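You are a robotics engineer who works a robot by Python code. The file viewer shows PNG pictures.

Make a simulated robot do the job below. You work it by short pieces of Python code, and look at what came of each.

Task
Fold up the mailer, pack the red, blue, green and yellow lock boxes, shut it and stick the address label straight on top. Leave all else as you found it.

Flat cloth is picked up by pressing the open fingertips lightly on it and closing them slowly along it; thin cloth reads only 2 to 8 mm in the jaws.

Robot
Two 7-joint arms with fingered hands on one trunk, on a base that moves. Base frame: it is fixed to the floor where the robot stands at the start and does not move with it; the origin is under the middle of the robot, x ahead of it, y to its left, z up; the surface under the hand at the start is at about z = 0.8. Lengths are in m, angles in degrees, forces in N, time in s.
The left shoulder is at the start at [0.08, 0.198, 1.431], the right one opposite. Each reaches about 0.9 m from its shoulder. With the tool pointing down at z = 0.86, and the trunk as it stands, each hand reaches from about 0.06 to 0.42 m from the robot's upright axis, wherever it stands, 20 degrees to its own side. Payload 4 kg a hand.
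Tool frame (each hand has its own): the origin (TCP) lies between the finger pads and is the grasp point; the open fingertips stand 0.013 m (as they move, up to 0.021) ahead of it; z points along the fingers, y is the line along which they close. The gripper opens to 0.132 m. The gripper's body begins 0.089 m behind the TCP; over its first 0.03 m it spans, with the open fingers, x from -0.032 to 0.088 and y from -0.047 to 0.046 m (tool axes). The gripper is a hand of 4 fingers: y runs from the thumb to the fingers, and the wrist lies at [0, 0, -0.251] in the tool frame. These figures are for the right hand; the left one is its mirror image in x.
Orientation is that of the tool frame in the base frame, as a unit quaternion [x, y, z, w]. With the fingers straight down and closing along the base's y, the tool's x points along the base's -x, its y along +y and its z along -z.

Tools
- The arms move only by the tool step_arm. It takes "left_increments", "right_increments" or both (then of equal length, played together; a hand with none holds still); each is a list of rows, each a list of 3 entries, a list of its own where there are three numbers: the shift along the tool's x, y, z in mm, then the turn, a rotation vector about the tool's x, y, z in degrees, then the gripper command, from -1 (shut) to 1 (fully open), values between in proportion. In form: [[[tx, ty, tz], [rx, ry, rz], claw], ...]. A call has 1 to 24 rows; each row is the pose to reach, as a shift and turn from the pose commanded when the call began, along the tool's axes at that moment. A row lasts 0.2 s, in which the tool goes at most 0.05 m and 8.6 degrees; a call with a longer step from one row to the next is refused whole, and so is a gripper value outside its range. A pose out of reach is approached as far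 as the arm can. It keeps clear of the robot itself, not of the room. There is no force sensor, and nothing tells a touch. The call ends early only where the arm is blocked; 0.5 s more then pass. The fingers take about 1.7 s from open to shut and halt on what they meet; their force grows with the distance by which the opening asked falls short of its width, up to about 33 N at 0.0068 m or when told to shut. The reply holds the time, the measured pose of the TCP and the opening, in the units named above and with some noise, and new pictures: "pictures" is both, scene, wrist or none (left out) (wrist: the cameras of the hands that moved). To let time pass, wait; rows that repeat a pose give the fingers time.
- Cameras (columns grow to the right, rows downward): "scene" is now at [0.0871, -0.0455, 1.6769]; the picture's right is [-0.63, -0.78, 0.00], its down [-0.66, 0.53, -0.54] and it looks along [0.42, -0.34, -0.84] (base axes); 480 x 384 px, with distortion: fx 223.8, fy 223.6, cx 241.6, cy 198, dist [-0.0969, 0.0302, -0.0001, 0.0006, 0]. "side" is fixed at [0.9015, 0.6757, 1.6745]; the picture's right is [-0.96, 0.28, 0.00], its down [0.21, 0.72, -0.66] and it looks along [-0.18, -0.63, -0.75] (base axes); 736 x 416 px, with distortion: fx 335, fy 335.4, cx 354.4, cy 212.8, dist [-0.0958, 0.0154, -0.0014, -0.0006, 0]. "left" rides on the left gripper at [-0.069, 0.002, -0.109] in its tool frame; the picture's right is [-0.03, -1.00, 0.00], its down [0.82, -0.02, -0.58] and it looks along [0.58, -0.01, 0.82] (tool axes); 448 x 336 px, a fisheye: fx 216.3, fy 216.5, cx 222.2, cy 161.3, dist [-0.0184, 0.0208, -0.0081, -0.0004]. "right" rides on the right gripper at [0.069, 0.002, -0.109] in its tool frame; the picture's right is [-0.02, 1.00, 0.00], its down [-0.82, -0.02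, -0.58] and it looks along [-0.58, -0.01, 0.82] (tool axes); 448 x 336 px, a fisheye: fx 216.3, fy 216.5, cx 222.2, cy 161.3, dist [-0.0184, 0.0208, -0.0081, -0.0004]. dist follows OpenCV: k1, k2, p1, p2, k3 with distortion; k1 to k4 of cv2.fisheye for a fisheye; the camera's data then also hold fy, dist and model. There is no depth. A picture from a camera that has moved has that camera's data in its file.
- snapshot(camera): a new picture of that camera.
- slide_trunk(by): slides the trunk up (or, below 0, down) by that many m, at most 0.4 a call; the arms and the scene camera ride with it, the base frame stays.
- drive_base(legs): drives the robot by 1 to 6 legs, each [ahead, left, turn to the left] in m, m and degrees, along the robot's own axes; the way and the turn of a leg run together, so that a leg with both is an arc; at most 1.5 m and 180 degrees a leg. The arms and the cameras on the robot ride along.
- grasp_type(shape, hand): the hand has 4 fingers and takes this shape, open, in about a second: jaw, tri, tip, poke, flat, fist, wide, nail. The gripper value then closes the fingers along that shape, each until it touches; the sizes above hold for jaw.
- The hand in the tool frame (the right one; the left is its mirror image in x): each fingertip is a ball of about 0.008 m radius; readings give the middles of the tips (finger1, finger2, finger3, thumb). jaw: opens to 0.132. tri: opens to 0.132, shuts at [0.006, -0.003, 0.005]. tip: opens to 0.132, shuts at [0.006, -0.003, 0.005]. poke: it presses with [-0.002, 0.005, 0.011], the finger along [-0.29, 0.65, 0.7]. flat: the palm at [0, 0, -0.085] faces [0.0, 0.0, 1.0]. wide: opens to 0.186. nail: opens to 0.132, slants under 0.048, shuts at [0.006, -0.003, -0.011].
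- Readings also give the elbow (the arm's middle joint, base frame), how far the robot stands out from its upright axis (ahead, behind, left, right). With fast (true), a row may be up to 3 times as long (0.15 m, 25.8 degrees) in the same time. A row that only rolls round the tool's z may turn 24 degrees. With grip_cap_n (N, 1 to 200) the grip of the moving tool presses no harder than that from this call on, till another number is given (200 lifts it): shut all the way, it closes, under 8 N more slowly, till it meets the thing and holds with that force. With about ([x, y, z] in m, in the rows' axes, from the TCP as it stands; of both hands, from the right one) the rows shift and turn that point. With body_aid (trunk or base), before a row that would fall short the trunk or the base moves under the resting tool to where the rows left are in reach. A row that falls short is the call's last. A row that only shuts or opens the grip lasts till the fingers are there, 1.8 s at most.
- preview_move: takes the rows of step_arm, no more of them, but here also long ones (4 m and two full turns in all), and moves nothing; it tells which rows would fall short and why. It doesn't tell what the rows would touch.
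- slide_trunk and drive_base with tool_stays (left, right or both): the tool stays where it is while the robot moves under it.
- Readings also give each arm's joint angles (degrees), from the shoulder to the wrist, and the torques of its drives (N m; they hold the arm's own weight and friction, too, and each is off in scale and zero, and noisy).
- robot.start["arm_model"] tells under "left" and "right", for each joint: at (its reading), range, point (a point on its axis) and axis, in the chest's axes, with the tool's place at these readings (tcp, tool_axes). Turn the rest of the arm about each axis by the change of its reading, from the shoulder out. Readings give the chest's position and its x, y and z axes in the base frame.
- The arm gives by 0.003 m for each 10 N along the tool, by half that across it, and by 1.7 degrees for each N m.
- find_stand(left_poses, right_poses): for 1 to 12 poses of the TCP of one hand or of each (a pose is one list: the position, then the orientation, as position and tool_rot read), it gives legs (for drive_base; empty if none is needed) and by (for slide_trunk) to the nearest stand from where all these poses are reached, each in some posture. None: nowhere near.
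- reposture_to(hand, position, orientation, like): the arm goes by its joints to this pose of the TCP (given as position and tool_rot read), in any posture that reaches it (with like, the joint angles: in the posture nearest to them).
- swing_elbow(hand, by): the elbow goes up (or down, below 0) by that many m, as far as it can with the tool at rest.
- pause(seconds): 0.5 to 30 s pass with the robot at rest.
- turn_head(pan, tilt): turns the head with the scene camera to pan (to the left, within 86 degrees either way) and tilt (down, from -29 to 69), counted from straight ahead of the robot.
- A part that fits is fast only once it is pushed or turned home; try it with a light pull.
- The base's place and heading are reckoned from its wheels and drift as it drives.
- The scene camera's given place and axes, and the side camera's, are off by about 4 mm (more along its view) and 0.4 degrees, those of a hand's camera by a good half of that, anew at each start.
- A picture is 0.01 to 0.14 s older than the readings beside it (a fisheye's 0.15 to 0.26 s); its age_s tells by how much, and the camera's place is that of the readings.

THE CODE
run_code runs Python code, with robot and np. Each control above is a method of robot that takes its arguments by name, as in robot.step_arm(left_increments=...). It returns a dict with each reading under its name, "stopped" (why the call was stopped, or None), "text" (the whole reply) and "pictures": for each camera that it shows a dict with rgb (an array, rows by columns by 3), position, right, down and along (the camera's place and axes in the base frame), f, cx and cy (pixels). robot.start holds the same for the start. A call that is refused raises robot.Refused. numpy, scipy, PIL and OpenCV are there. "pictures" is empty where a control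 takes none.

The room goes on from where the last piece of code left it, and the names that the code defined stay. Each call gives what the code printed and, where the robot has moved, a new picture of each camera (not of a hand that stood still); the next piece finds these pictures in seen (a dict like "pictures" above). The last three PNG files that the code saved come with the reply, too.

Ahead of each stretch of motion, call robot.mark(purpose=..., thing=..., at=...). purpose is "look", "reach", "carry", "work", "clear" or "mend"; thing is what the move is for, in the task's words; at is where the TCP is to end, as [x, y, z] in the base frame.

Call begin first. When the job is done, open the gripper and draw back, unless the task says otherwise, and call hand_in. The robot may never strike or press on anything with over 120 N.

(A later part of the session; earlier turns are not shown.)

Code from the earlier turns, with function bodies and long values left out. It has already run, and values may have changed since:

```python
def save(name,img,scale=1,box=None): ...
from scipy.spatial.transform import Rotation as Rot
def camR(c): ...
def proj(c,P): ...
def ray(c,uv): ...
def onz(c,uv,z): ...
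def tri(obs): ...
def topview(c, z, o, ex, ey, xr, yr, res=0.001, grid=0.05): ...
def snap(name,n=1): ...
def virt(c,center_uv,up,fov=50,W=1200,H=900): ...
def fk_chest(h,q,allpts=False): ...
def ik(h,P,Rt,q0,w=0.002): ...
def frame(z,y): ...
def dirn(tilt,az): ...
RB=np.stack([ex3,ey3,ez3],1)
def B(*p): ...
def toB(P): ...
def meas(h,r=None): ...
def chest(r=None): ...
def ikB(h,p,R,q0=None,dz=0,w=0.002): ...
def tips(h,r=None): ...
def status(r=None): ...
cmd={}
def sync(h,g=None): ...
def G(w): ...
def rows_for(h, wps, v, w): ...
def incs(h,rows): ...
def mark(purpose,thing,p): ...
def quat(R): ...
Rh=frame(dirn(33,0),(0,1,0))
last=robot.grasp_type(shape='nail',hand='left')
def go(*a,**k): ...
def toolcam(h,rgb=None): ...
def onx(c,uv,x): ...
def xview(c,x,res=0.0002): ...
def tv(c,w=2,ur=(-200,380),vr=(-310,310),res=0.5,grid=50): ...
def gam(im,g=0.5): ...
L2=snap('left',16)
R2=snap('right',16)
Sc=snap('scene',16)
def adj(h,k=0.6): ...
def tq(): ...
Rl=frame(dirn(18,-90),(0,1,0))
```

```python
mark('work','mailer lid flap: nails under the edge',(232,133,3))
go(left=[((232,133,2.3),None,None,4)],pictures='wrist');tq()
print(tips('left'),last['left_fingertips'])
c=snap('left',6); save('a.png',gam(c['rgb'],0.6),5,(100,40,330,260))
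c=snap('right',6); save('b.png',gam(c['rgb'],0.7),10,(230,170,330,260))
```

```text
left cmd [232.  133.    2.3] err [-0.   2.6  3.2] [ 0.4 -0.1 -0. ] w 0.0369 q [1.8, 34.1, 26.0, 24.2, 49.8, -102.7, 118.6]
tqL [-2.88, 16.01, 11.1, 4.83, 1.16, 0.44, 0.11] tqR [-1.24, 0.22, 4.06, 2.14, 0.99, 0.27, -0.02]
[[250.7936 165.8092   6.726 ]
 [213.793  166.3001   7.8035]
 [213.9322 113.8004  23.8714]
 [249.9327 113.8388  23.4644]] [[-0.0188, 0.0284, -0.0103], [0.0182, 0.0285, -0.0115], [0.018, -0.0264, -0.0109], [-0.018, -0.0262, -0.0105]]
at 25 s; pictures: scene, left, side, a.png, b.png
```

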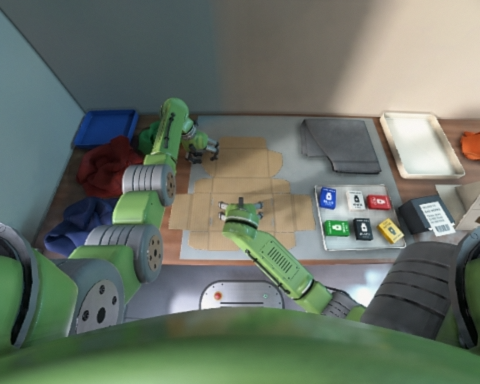

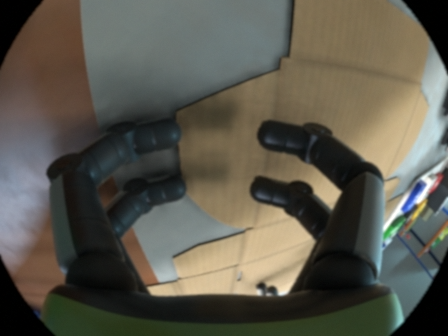

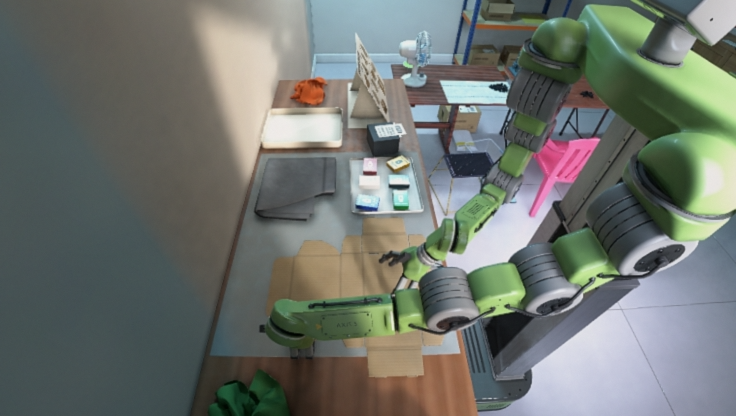

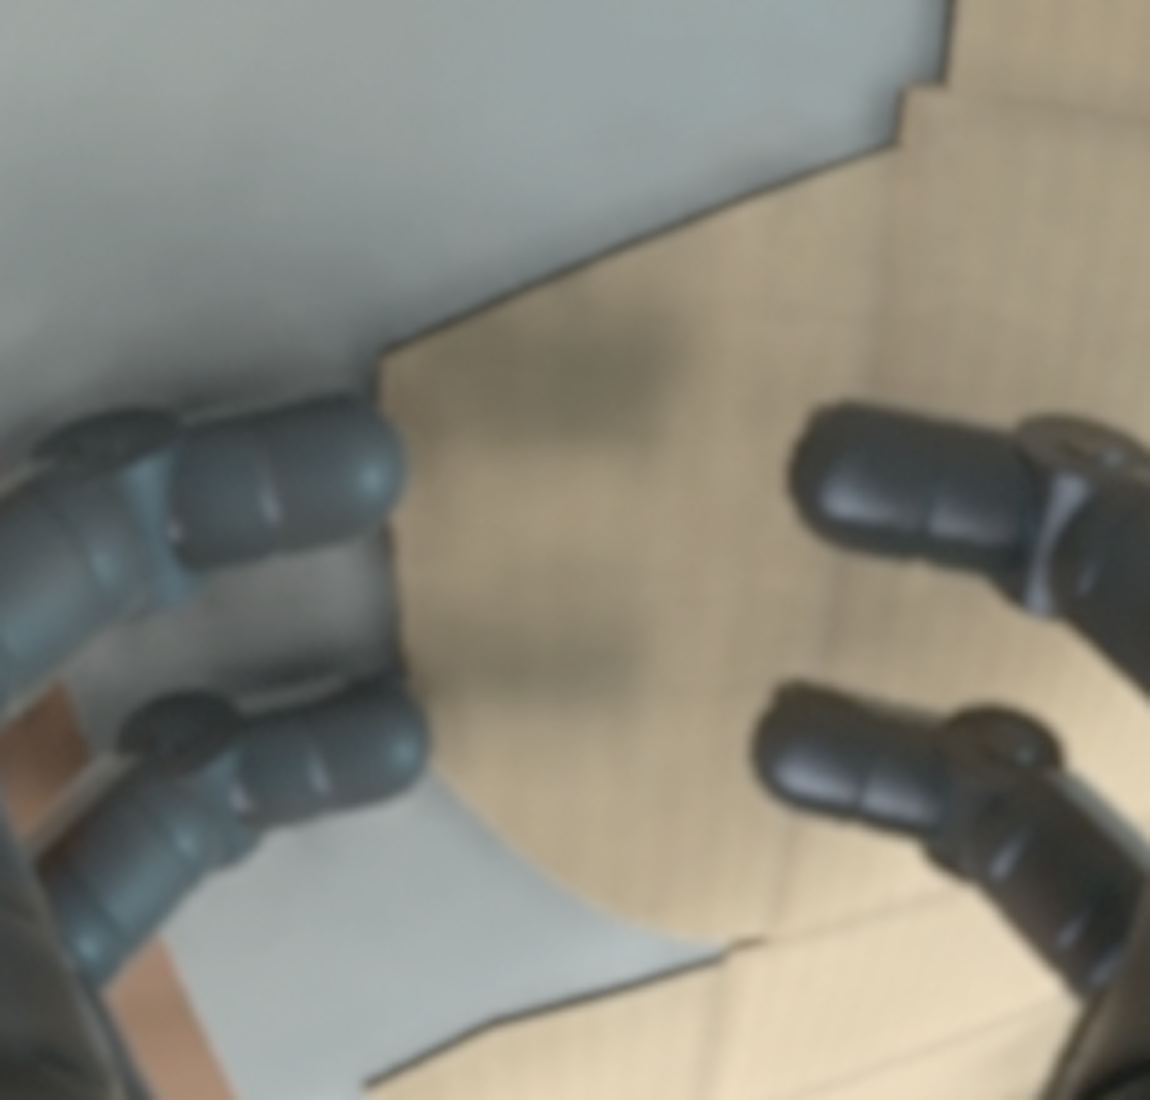

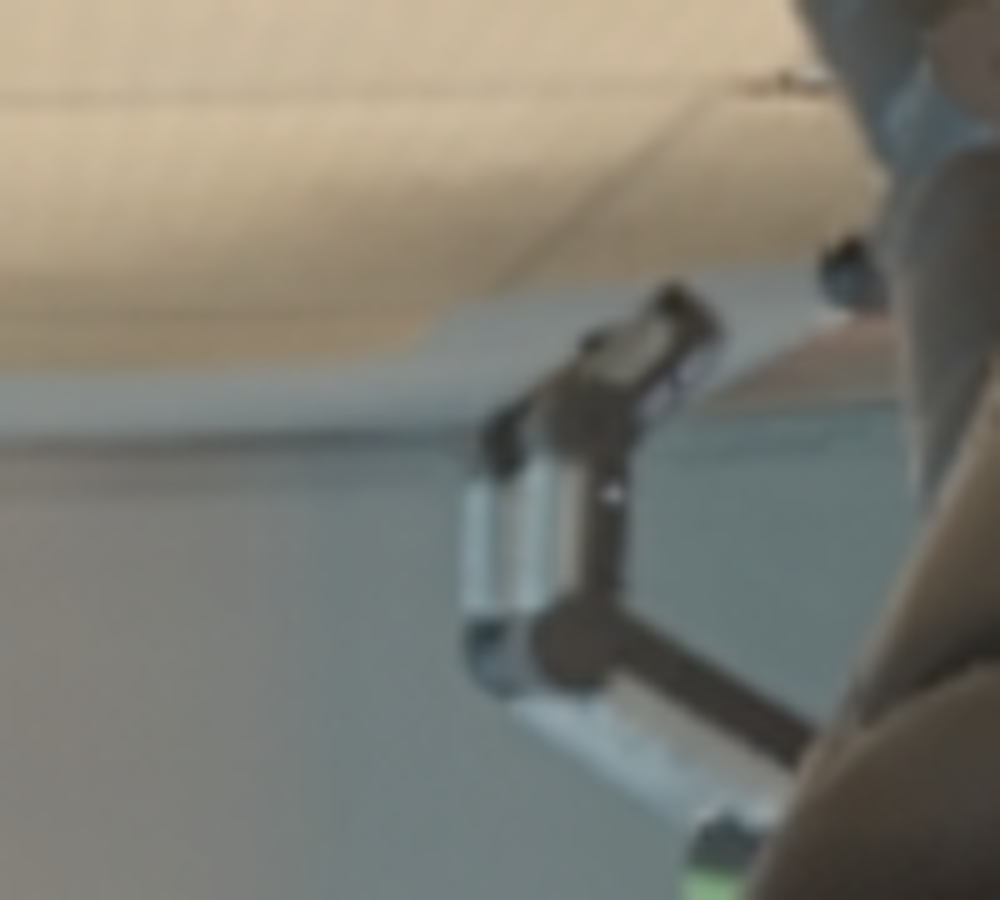

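```python
def at(pt,R,c): return np.array(pt,float)-R@np.array(c,float)
cL=(0,22,-3)
def Lp(pt,t,g=None,n=1): 
    R=frame(dirn(t,-90),(0,1,0)); return (at(pt,R,cL),R,g,n)
mark('work','mailer lid flap: lift its edge',(232,130,20))
go(left=[Lp((232,154.5,5),20,n=2),Lp((231.5,153,15),27,n=3)],pictures='wrist');tq()
print(tips('left'),last['left_fingertips'])
c=snap('left',4); save('a.png',gam(c['rgb'],0.6),4,(100,0,330,260))
c=snap('right',4); save('b.png',gam(c['rgb'],0.7),6,(160,150,330,260))
```

```text
left cmd [231.5 132.   22.3] err [0.2 0.2 1.4] [-0.2  0.1 -0.1] w 0.035 q [5.4, 34.6, 27.0, 22.2, 60.4, -105.3, 115.3]
tqL [-0.09, 18.29, 12.89, 6.04, 0.39, 0.18, 0.05] tqR [-0.86, 1.01, 4.28, 2.52, 0.43, 0.01, 0.05]
[[248.5965 159.0686  21.9035]
 [213.5983 159.9778  22.2885]
 [213.6494 113.7707  45.4845]
 [249.6488 113.7086  44.9994]] [[-0.0169, 0.0247, -0.0107], [0.0181, 0.0253, -0.0114], [0.018, -0.0264, -0.0109], [-0.018, -0.0262, -0.0105]]
at 27 s; pictures: scene, left, side, a.png, b.png
```

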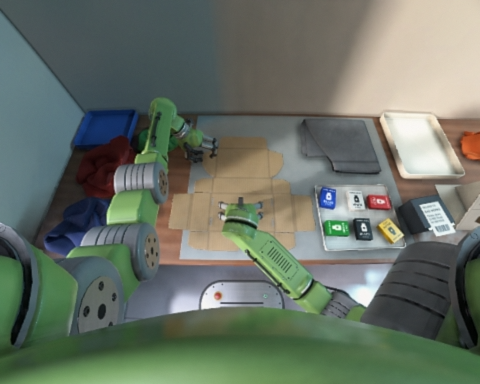

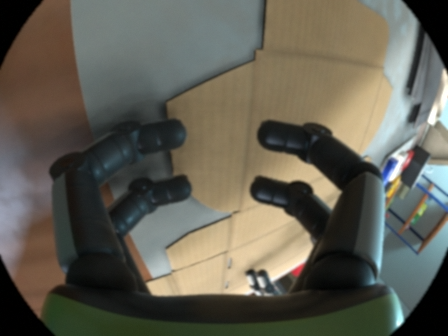

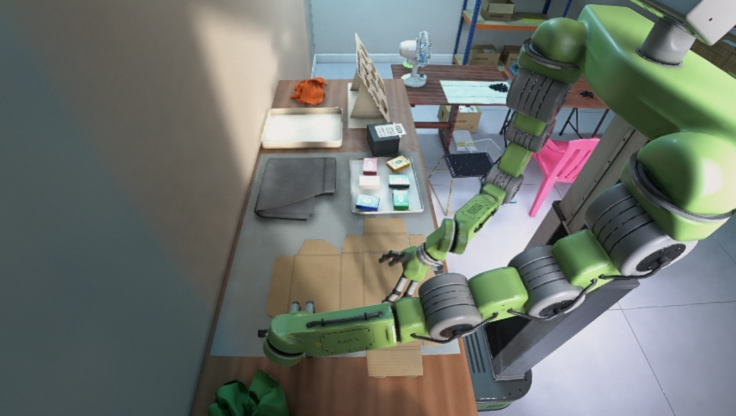

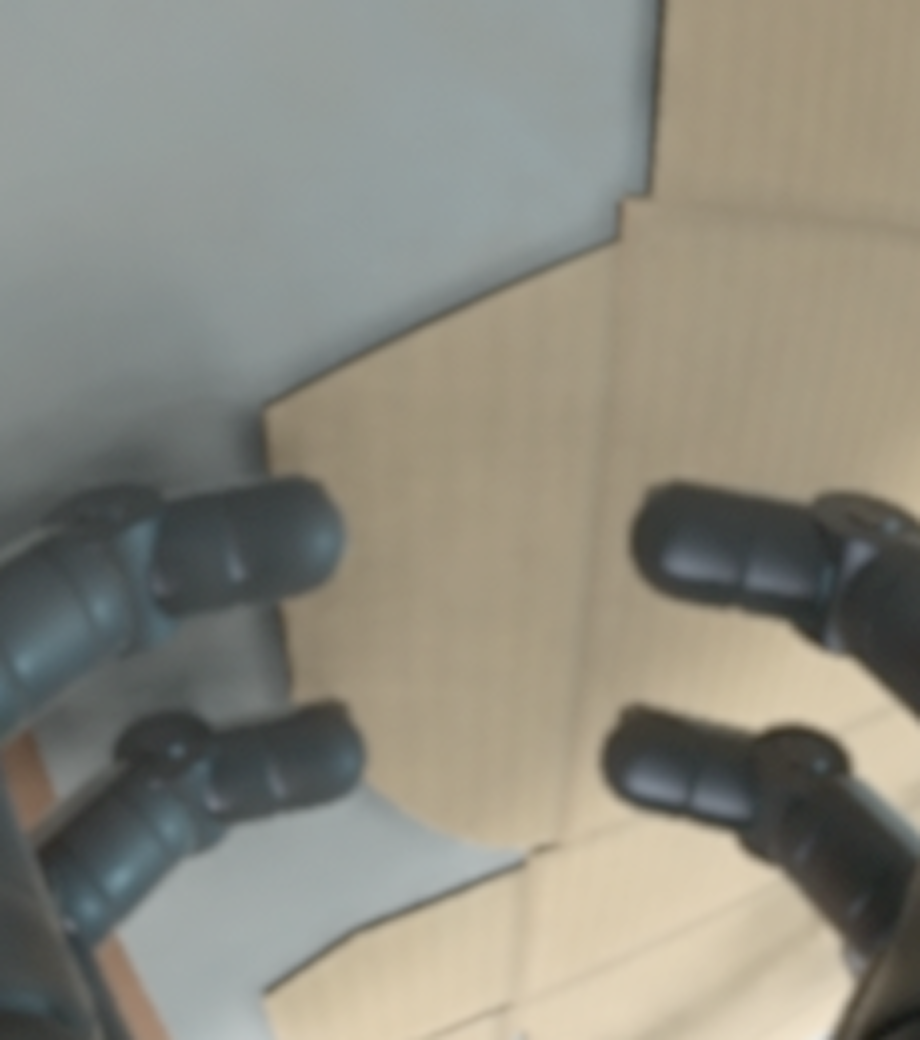

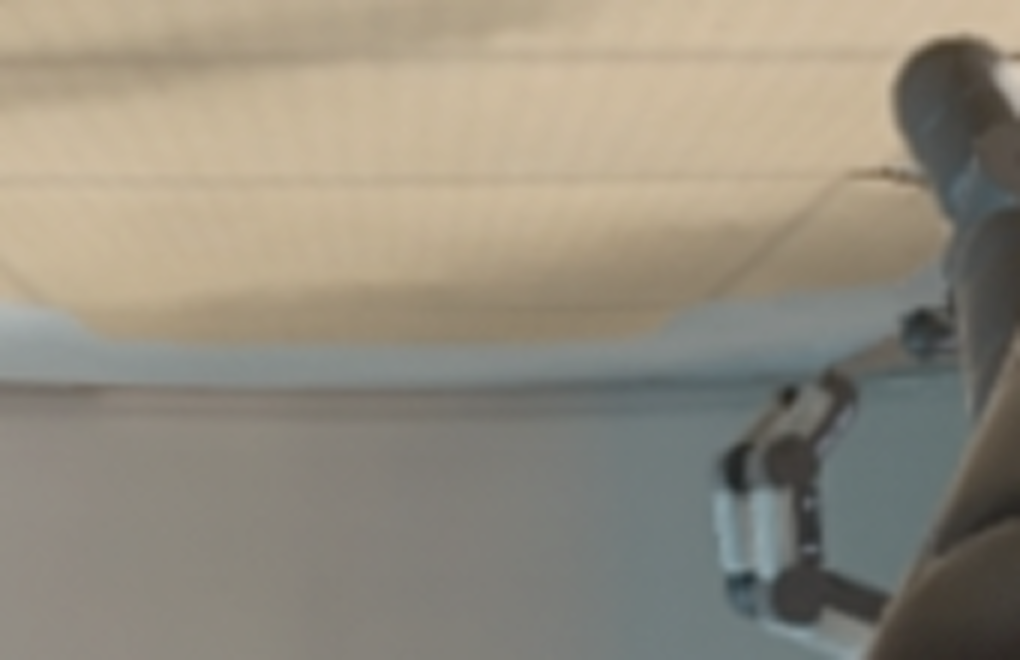

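```python
cR=snap('right',10); cLf=snap('left',10)
save('a.png',tv(cR,2,(50,400),(-200,200),0.4,20))
save('b.png',tv(cLf,2,(100,340),(30,260),0.25,20))
save('c.png',gam(cR['rgb'],0.7),6,(100,150,340,230))
```

```text
at 27 s; pictures: a.png, b.png, c.png
```

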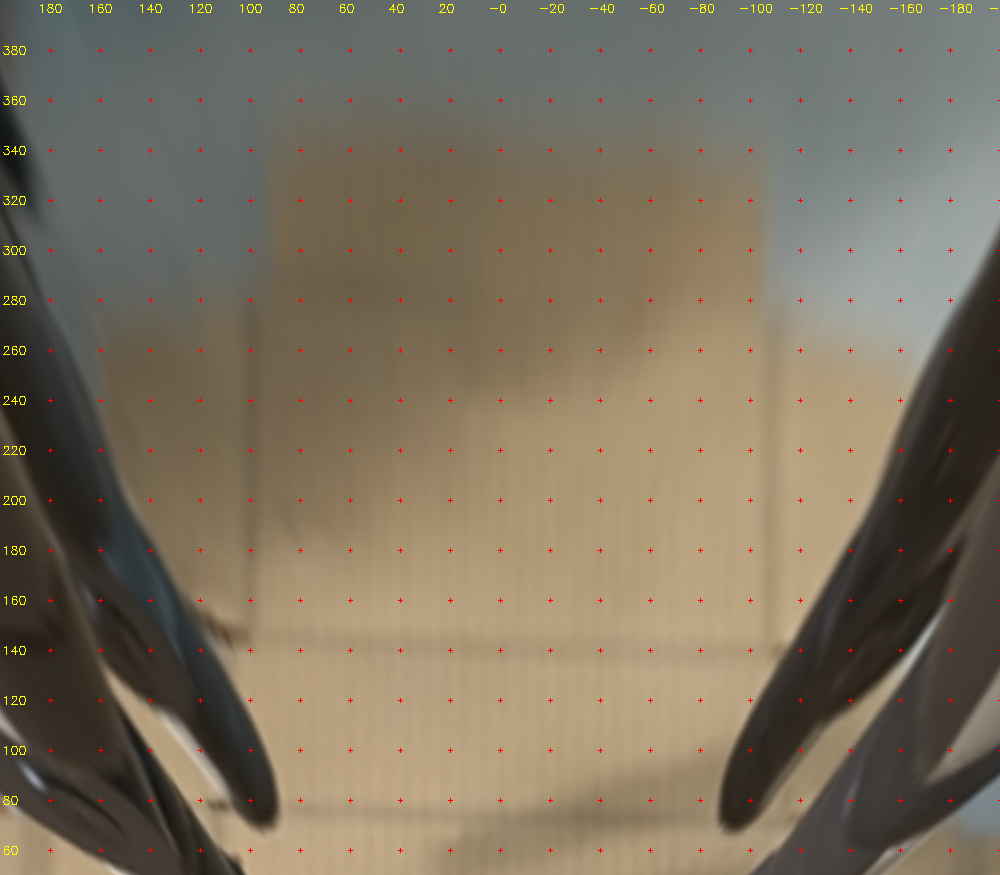

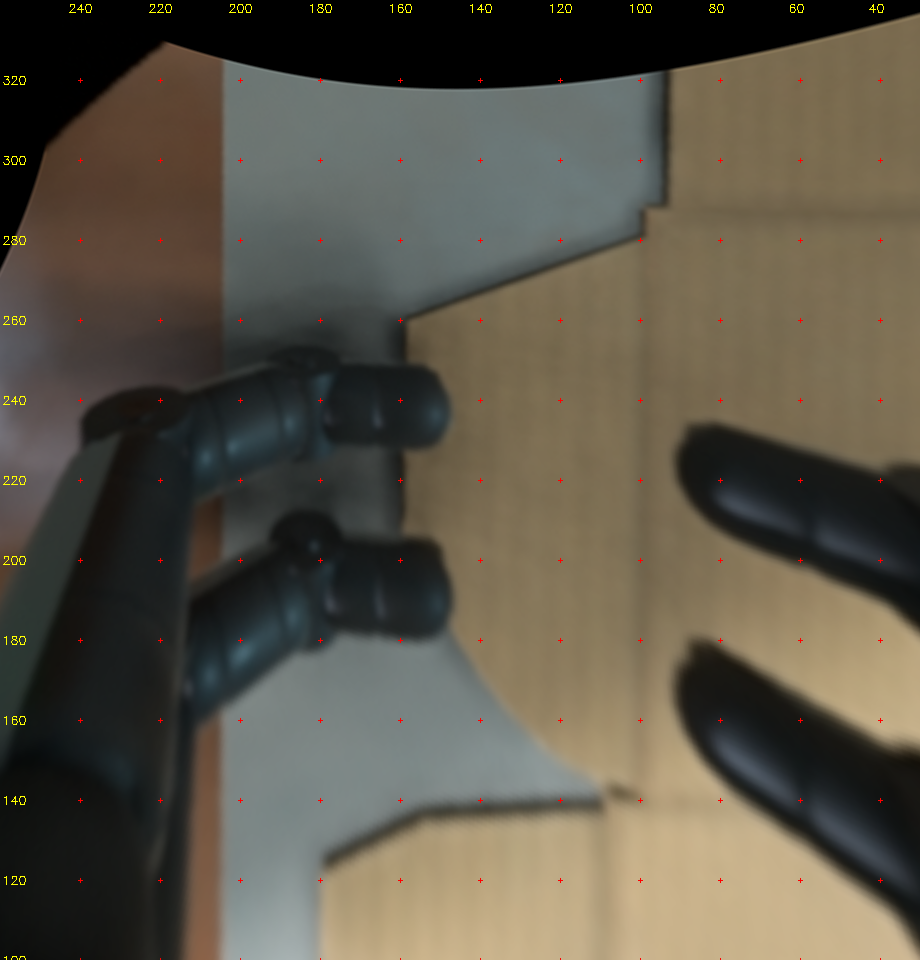

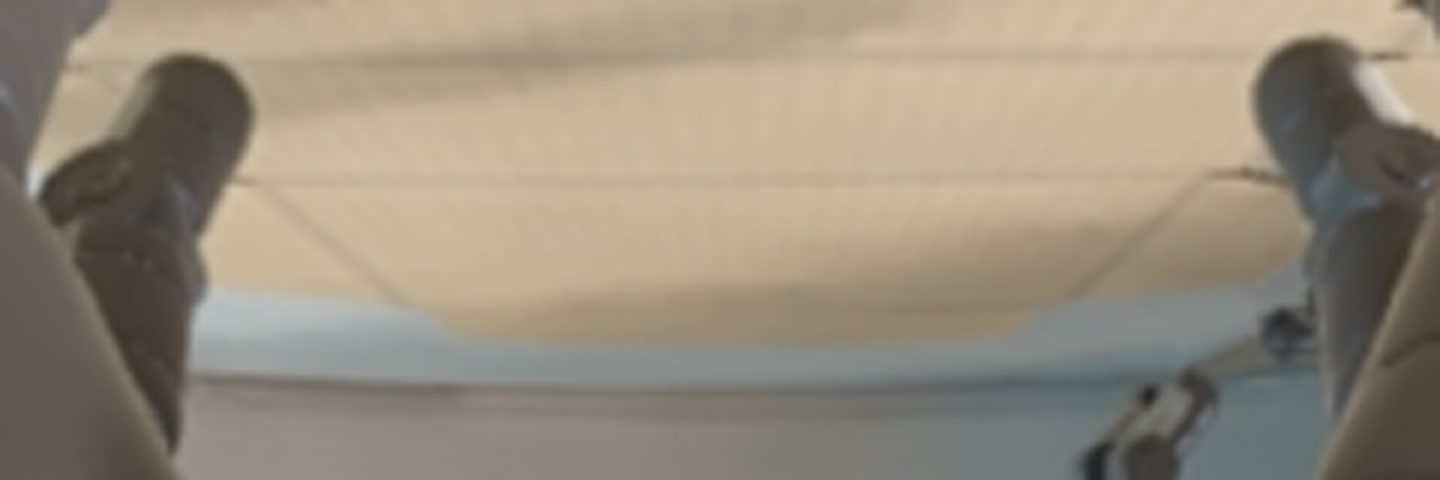

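```python
Sc=snap('scene',6)
save('a.png',tv(Sc,0,(-260,520),(-700,700),1.0,50))
for p,z in [((190,200,45),dirn(62,-60)),((195,135,30),dirn(62,-60)),((180,135,110),dirn(62,-70)),((100,135,150),dirn(62,-85)),((30,135,140),dirn(62,-90))]:
    print(p,ikB('left',p,frame(z,(0,0,-1))))
```

```text
(190, 200, 45) (array([ 25.769 ,   3.2109,  41.912 ,  36.634 ,  93.0044, -99.1511, 115.0326]), np.float64(0.0009108867135797413), np.float64(3.658642970922119e-05))
(195, 135, 30) (array([ 17.6794,  -0.044 ,  39.6245,  41.9241,  89.5192, -89.6475, 114.5369]), np.float64(0.0002762572922159418), np.float64(2.3354362628824176e-05))
(180, 135, 110) (array([  18.8537,   -0.7153,   50.2561,   42.4127,   97.1717, -109.4484,  127.4807]), np.float64(0.0006006298825909698), np.float64(2.852066524182785e-05))
(100, 135, 150) (array([  21.3957,  -11.8482,   74.7283,   28.9576,  110.6322, -133.422 ,  133.0363]), np.float64(0.00011714988917598134), np.float64(1.6820623350676467e-05))
(30, 135, 140) (array([  24.2306,  -27.4434,   89.7067,   25.1493,  114.375 , -142.1264,  131.1883]), np.float64(0.0001977640178403112), np.float64(6.316069724559501e-06))
at 27 s; pictures: a.png
```

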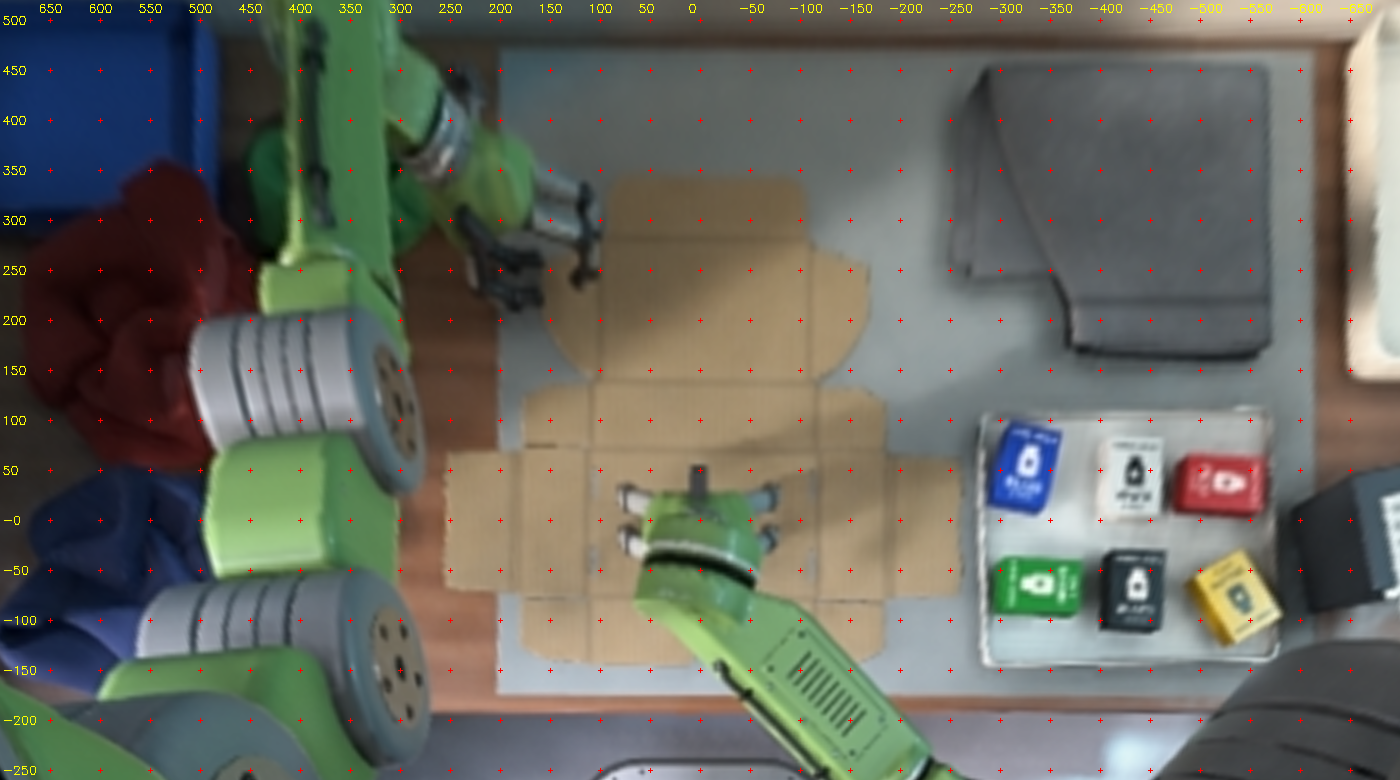

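```python
mark('mend','clear the lid flap after the nails slipped off',(200,225,70))
go(left=[((220,175,70),frame(dirn(35,-80),(0,1,0)),None)])
last=robot.grasp_type(shape='jaw',hand='left'); cmd['left'][2]=1.0
Ry=frame(dirn(62,-60),(0,0,-1))
go(left=[((200,205,85),frame(dirn(50,-68),(0,0,-1)),0.0,4),((190,215,60),Ry,-0.98,5)])
adj('left',0.5)
p_before=[meas(h)[0] for h in ('left','right')]; xy0=np.array(last['robot x, y, heading']); ch0=chest()
mark('work','slide the mailer blank over the table edge',(-144,25,22))
last=robot.drive_base(legs=[[-0.144,0.025,0]])
status(); print(xy0,last['robot x, y, heading'],[(meas(h)[0]-p)@RB*1000 for h,p in zip(('left','right'),p_before)])
```

```text
left cmd [220. 175.  70.] err [1.  0.3 1.6] [ 0.   0.2 -0.1] w 0.0352 q [13.2, 22.8, 39.7, 29.6, 72.8, -114.7, 114.4]
left cmd [190. 215.  60.] err [1.  0.  1.4] [-0.   0.  -0.1] w 0.0203 q [27.7, 4.0, 43.2, 36.7, 94.4, -102.9, 117.7]
t 34.0 stopped None chest z 1.3028
left p [ 45.6 238.6  60.8] z [ 0.441 -0.764 -0.471] y [-0.234  0.409 -0.882] w 0.0 jaw q [27.7, 4.0, 43.2, 36.7, 94.4, -102.9, 117.7] tq [-0.26, 13.2, 12.62, 6.52, 0.87, 0.3, 0.09]
right p [-143.8   23.6   25.3] z [ 0.547  0.006 -0.837] y [-0.003  1.     0.005] w 0.1187 jaw q [-46.4, -31.2, 38.5, 96.8, 5.9, -96.5, -15.3] tq [-1.31, 0.24, 4.27, 2.18, 1.01, 0.43, -0.16]
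[  0.2742   0.3495 -15.2   ] [0.1445, 0.4052, -15.1] [array([-145.3733,   23.5755,   -0.6   ]), array([-146.074,   22.347,   -0.4  ])]
at 34 s; pictures: scene, right, left, side
```

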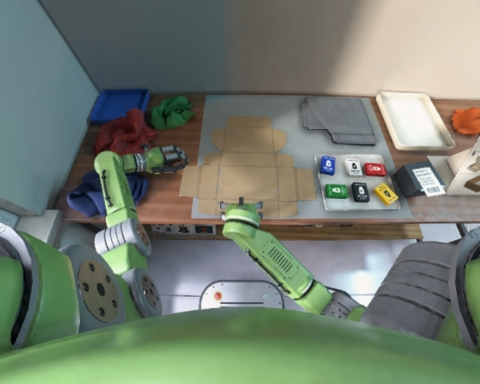

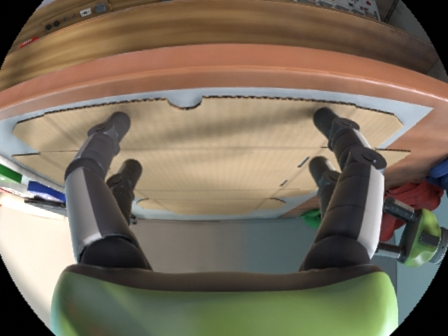

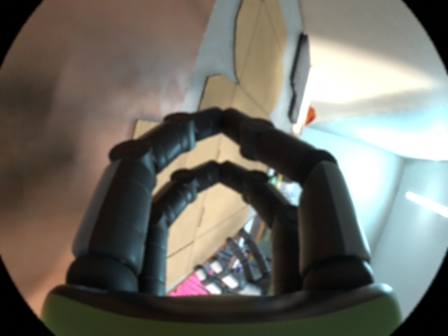

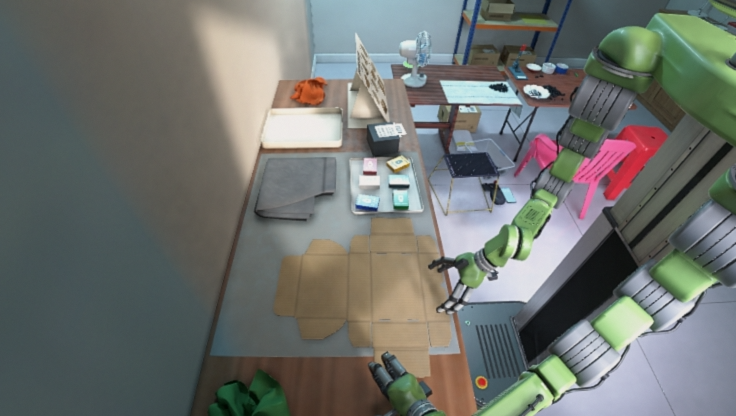

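```python
for h in cmd: cmd[h][0]=cmd[h][0]+np.array([-145.7,23.0,0])
cR=snap('right',6); Sc=snap('scene',6); Sd=snap('side',6)
save('a.png',tv(Sc,2,(-240,360),(-330,330),0.6,50))
save('b.png',tv(Sd,2,(-240,360),(-330,330),0.6,50))
save('c.png',tv(cR,2,(-220,0),(-220,220),0.4,20))
```

```text
at 34 s; pictures: a.png, b.png, c.png
```

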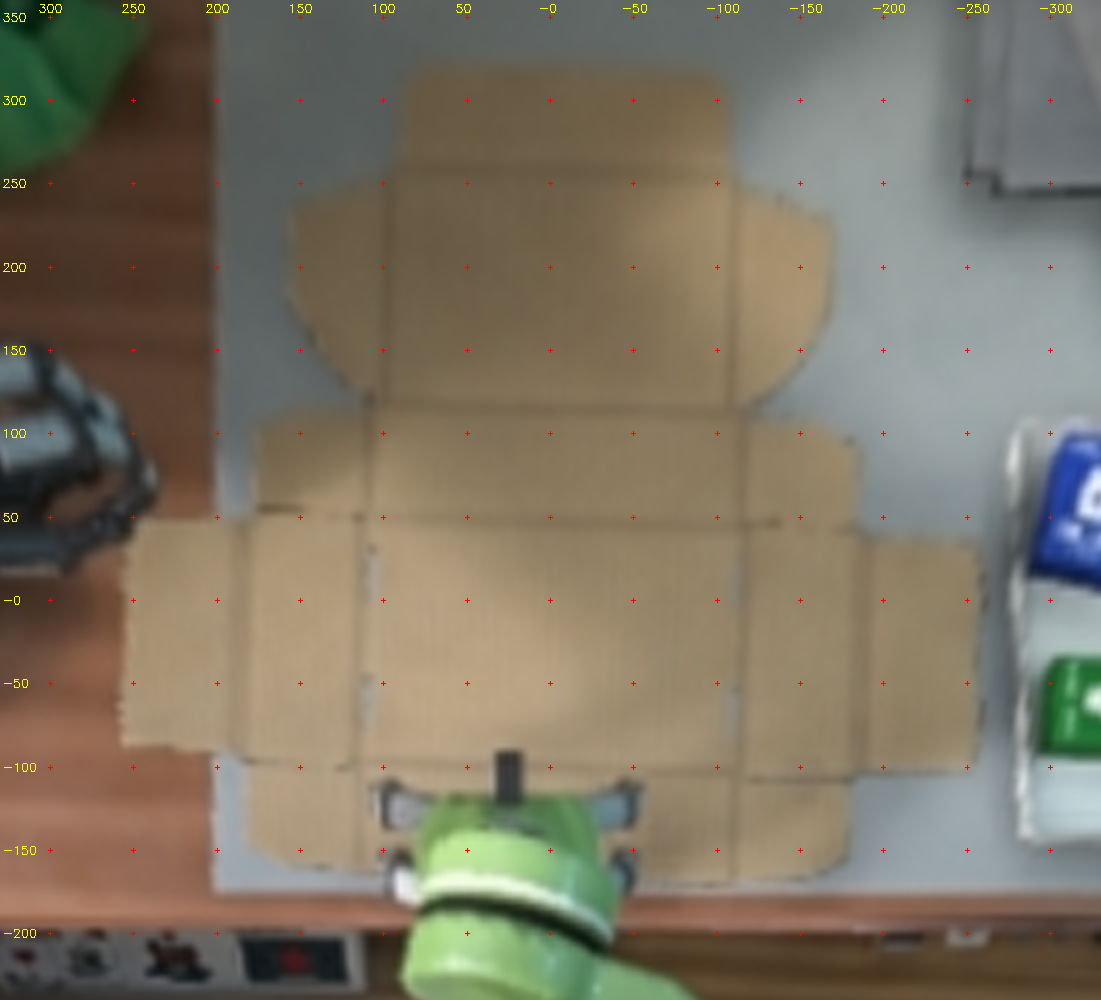

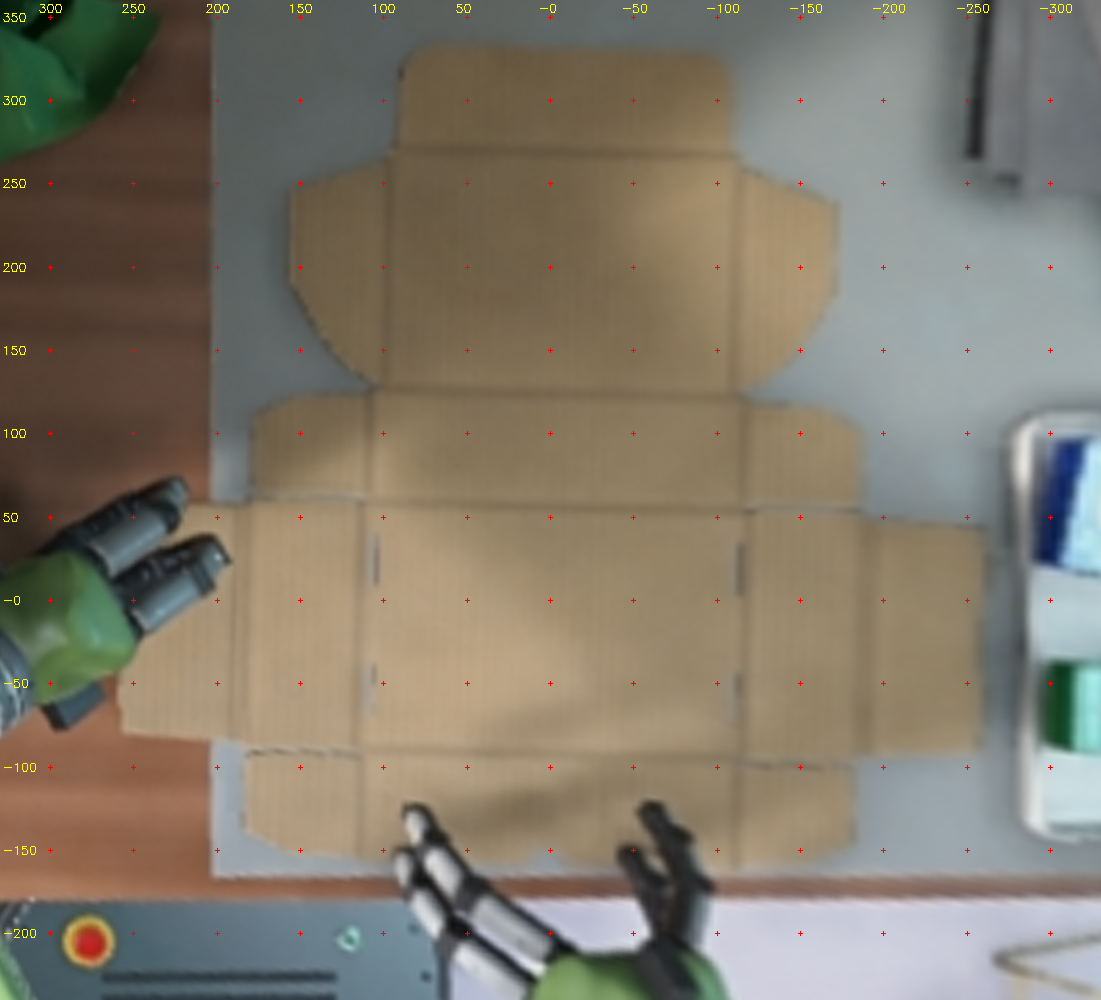

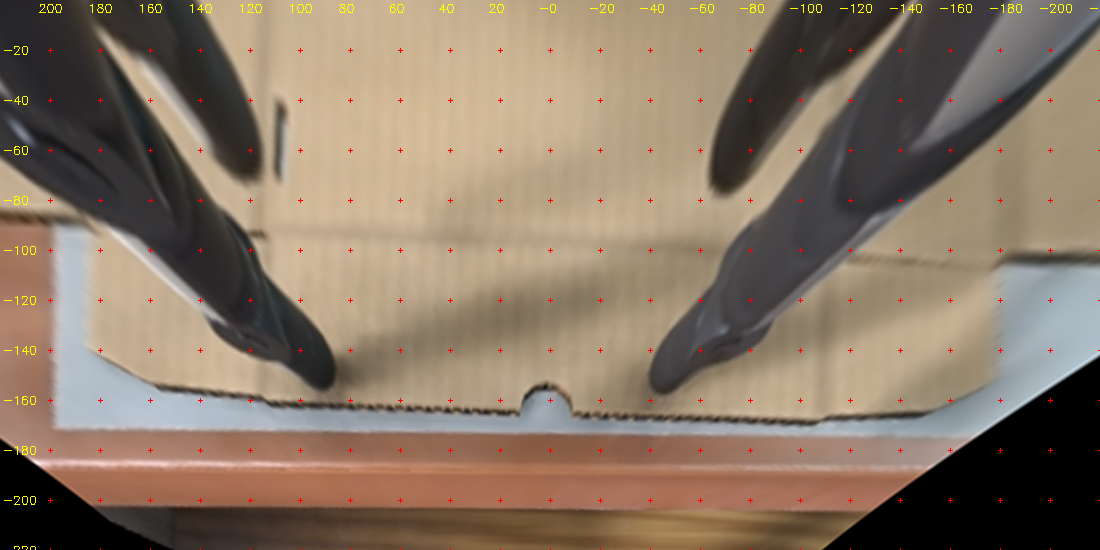

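```python
def Rz(a): return Rot.from_euler('z',a,degrees=True).as_matrix()
Rv=frame((0,0,-1),(0,1,0))
mark('mend','press the mailer base with upright pads',(-72,0,13))
go(right=[((-135,20,40),frame(dirn(25,0),(0,1,0)),None),((-80,2,30),Rz(-1.6)@Rv,None),((-72,0,19),None,None),((-72,0,12.3),None,None,2)]);tq()
mark('work','slide the mailer blank over the table edge',(-196,25,13))
go(right=[((-112,8,12.3),Rz(-1.1)@Rv,None,4)],pictures='wrist');tq()
Sc=snap('scene',2)
save('a.png',tv(Sc,2,(-300,360),(-330,330),0.8,50))
```

```text
right cmd [-72.    0.   12.3] err [4.6 3.3 6.2] [ 0.2 -0.1  0.2] w 0.1201 q [-23.9, -3.4, 46.3, 60.2, 46.6, -129.0, -18.2]
tqL [-0.21, 12.59, 12.98, 6.9, 0.88, 0.27, 0.1] tqR [-0.32, 10.2, 12.13, 6.71, -0.12, -0.03, 0.09]
right cmd [-112.     8.    12.3] err [2.4 2.1 5.6] [ 0.2 -0.3  0.2] w 0.1201 q [-27.4, -12.0, 50.6, 65.7, 47.5, -130.6, -14.1]
tqL [-0.16, 13.29, 12.7, 6.67, 0.82, 0.41, 0.07] tqR [-0.12, 9.39, 11.31, 6.22, -0.01, -0.11, 0.06]
at 37 s; pictures: scene, right, side, a.png
```

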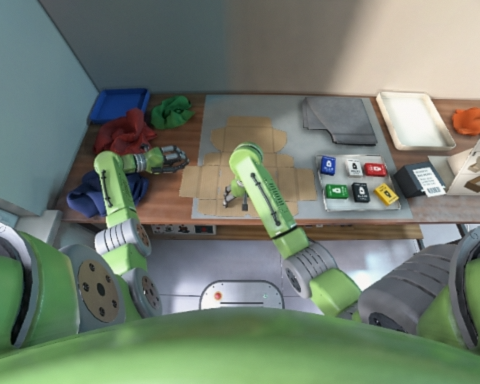

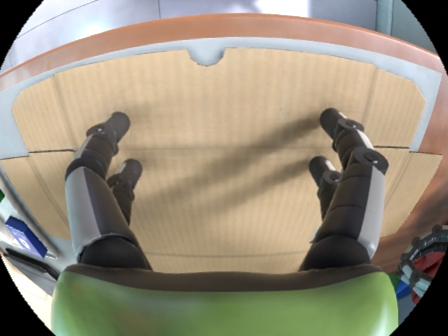

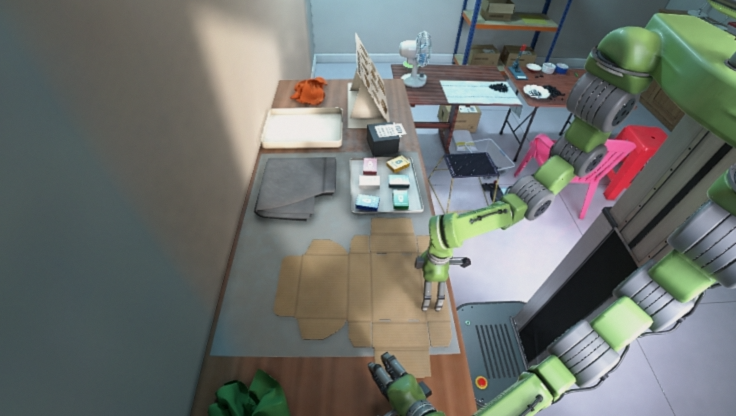

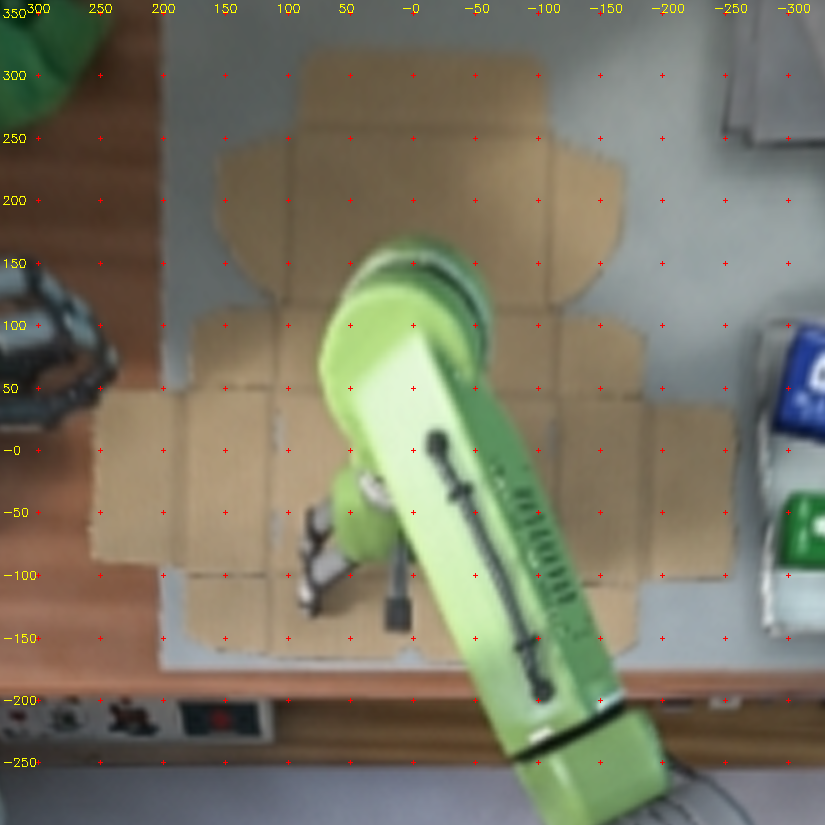

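```python
cmd['right'][0]=cmd['right'][0]+np.array([3.3,2.6,5.9])
go(right=[((-108.7,10.6,12.0),None,None,3)]);tq()
go(right=[((-190,27,12.0),Rz(0)@Rv,None,7)],pictures='wrist');tq()
Sc=snap('scene',2)
save('a.png',tv(Sc,2,(-300,360),(-330,330),0.8,50))
```

```text
right cmd [-108.7   10.6   12. ] err [-0.1  0.8  4.1] [ 0.  -0.3  0.2] w 0.12 q [-27.4, -11.7, 50.1, 65.5, 46.9, -130.0, -14.6]
tqL [-0.12, 13.33, 12.69, 6.5, 0.82, 0.41, 0.04] tqR [0.39, 7.48, 8.53, 4.35, -0.23, 0.21, -0.04]
right cmd [-190.   27.   12.] err [ 0.  -0.9  1.8] [-0.2 -0.6  0.4] w 0.1188 q [-36.2, -26.7, 56.2, 75.1, 47.2, -131.1, -6.5]
tqL [-0.48, 13.51, 12.9, 6.7, 0.8, 0.35, 0.11] tqR [-1.07, 4.11, 9.4, 5.11, 0.35, 0.14, 0.2]
at 40 s; pictures: scene, right, side, a.png
```

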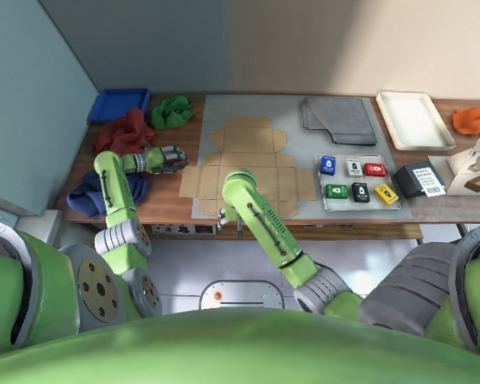

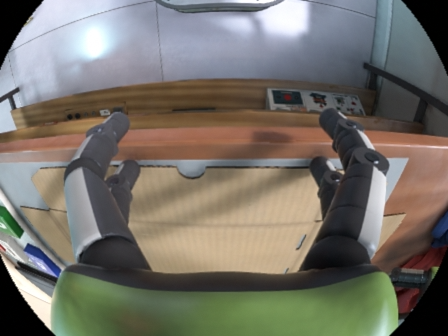

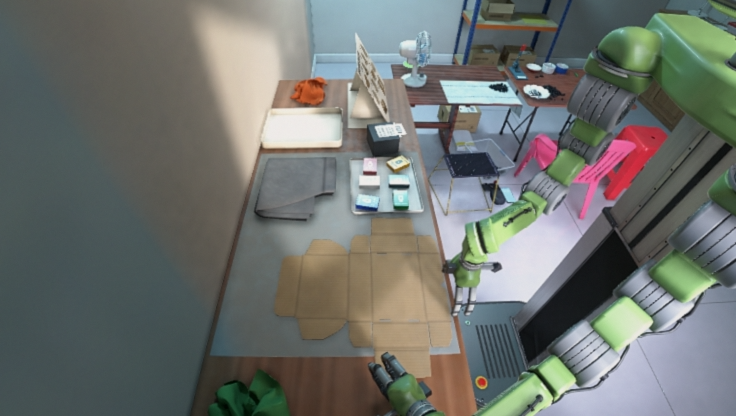

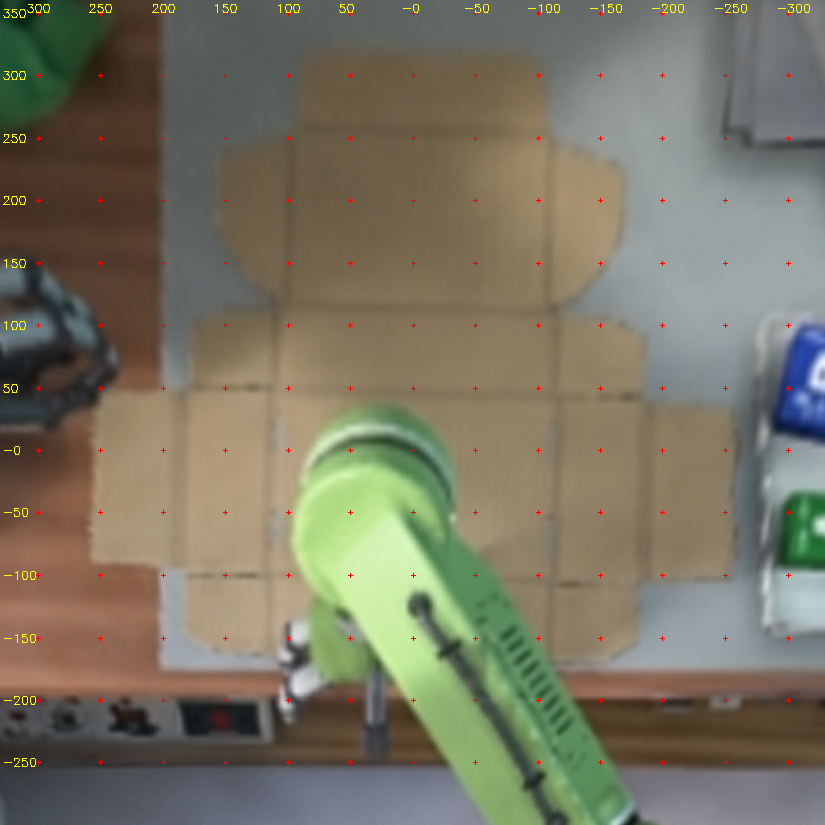

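```python
sync('left')
Rp=frame(dirn(6,180),(1,0,0))
cfar=(0,68,5)
pl=at((68,223,8),Rp,cfar); pr=at((56,-223,8),Rp,cfar); print(pl,pr)
wl=[((30,235,75),frame(dirn(30,-70),(1,0.5,-0.5)),0.2,6),(pl+[0,0,22],Rp,G(120),7),(pl+[0,0,4],None,None,2)]
wr=[((-170,10,35),None,None,2),((-80,-110,55),Rz(-45)@Rv,None),(pr+[0,0,25],Rp,G(120)),(pr+[0,0,4],None,None,2)]
go(left=wl,right=wr,preview=True)
for h,p in (('left',pl),('right',pr)): print(ikB(h,p,Rp),ikB(h,p-[135,0,0],Rp))
```

```text
[  0.8952 223.      20.0805] [ -11.1048 -223.       20.0805]
20 rows; every row is in reach
left fingertips at the last pose, as now bent (base frame): [[0.725, 0.437, 0.819], [0.734, 0.472, 0.819], [0.727, 0.474, 0.82], [0.716, 0.439, 0.821]]
right fingertips at the last pose, as now bent (base frame): [[0.667, 0.029, 0.812], [0.658, -0.005, 0.811], [0.526, 0.03, 0.825], [0.536, 0.064, 0.826]]
(array([   0.3363,   14.1013,   35.4656,   49.3881,   48.6038, -132.6393,   48.323 ]), np.float64(6.823018228878896e-05), np.float64(2.9080151671950464e-05)) (array([   0.4907,  -18.679 ,   48.7892,   76.7047,   60.2047, -148.2519,   59.7642]), np.float64(0.00011901607677717568), np.float64(2.4009310749180745e-05))
(array([   5.6351,    8.0932,   46.7326,   41.9471,   45.8017, -128.8981,   40.6486]), np.float64(6.051879294445982e-05), np.float64(3.9219154493899416e-05)) (array([   7.7465,  -30.3477,   69.0026,   61.847 ,   49.8847, -135.3502,   42.7705]), np.float64(4.501186894285109e-05), np.float64(2.8088974059902347e-05))
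at 40 s; pictures: scene, side
```

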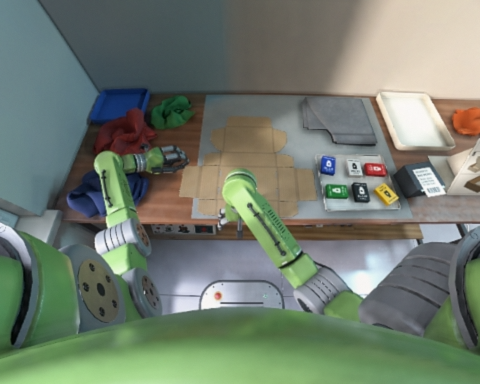

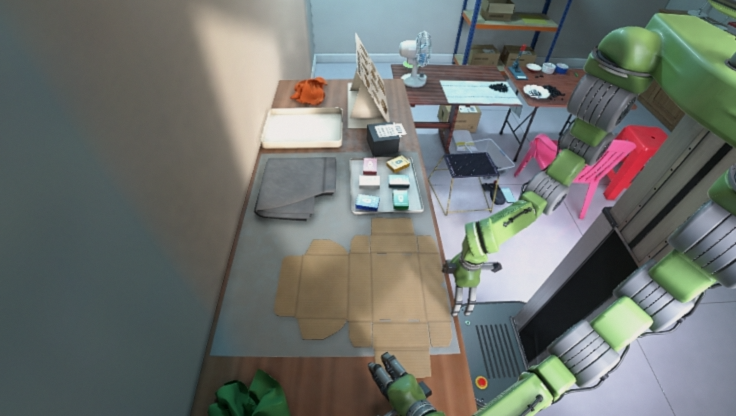

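```python
mark('mend','fingertips behind the mailer side flaps',pr)
go(left=wl,right=wr); tq()
adj('left',0.6);adj('right',0.5)
print(tips('left'),tips('right'))
a=snap('left',3);b=snap('right',3)
save('a.png',np.hstack([tv(a,1,(-130,130),(130,300),0.4,20),tv(b,1,(-130,130),(-310,-140),0.4,20)]))
```

```text
left cmd [  0.9 223.   24.1] err [ 0.1 -1.4 -1.3] [ 0.3  0.  -0. ] w 0.1208 q [0.3, 11.9, 39.0, 49.1, 49.7, -134.4, 49.4]
right cmd [ -11.1 -223.    24.1] err [ 0.  -0.5 -1.7] [0.5 0.1 0.5] w 0.1186 q [5.8, 5.7, 52.5, 38.5, 46.0, -128.7, 39.9]
tqL [0.23, 14.43, 13.32, 6.82, 0.0, -0.14, 0.1] tqR [-0.59, 12.47, 12.64, 5.98, -0.07, -0.13, 0.11]
[[ 68.6086 203.8801  10.7816]
 [ 68.1125 239.9841   9.9905]
 [-67.3771 239.4412  24.8419]
 [-67.3677 203.9366  25.7875]] [[  55.5484 -204.479    10.2787]
 [  56.0502 -240.9753   10.0306]
 [ -78.2537 -242.1813   24.6275]
 [ -79.5237 -205.9855   24.2515]]
at 45 s; pictures: scene, right, left, side, a.png
```

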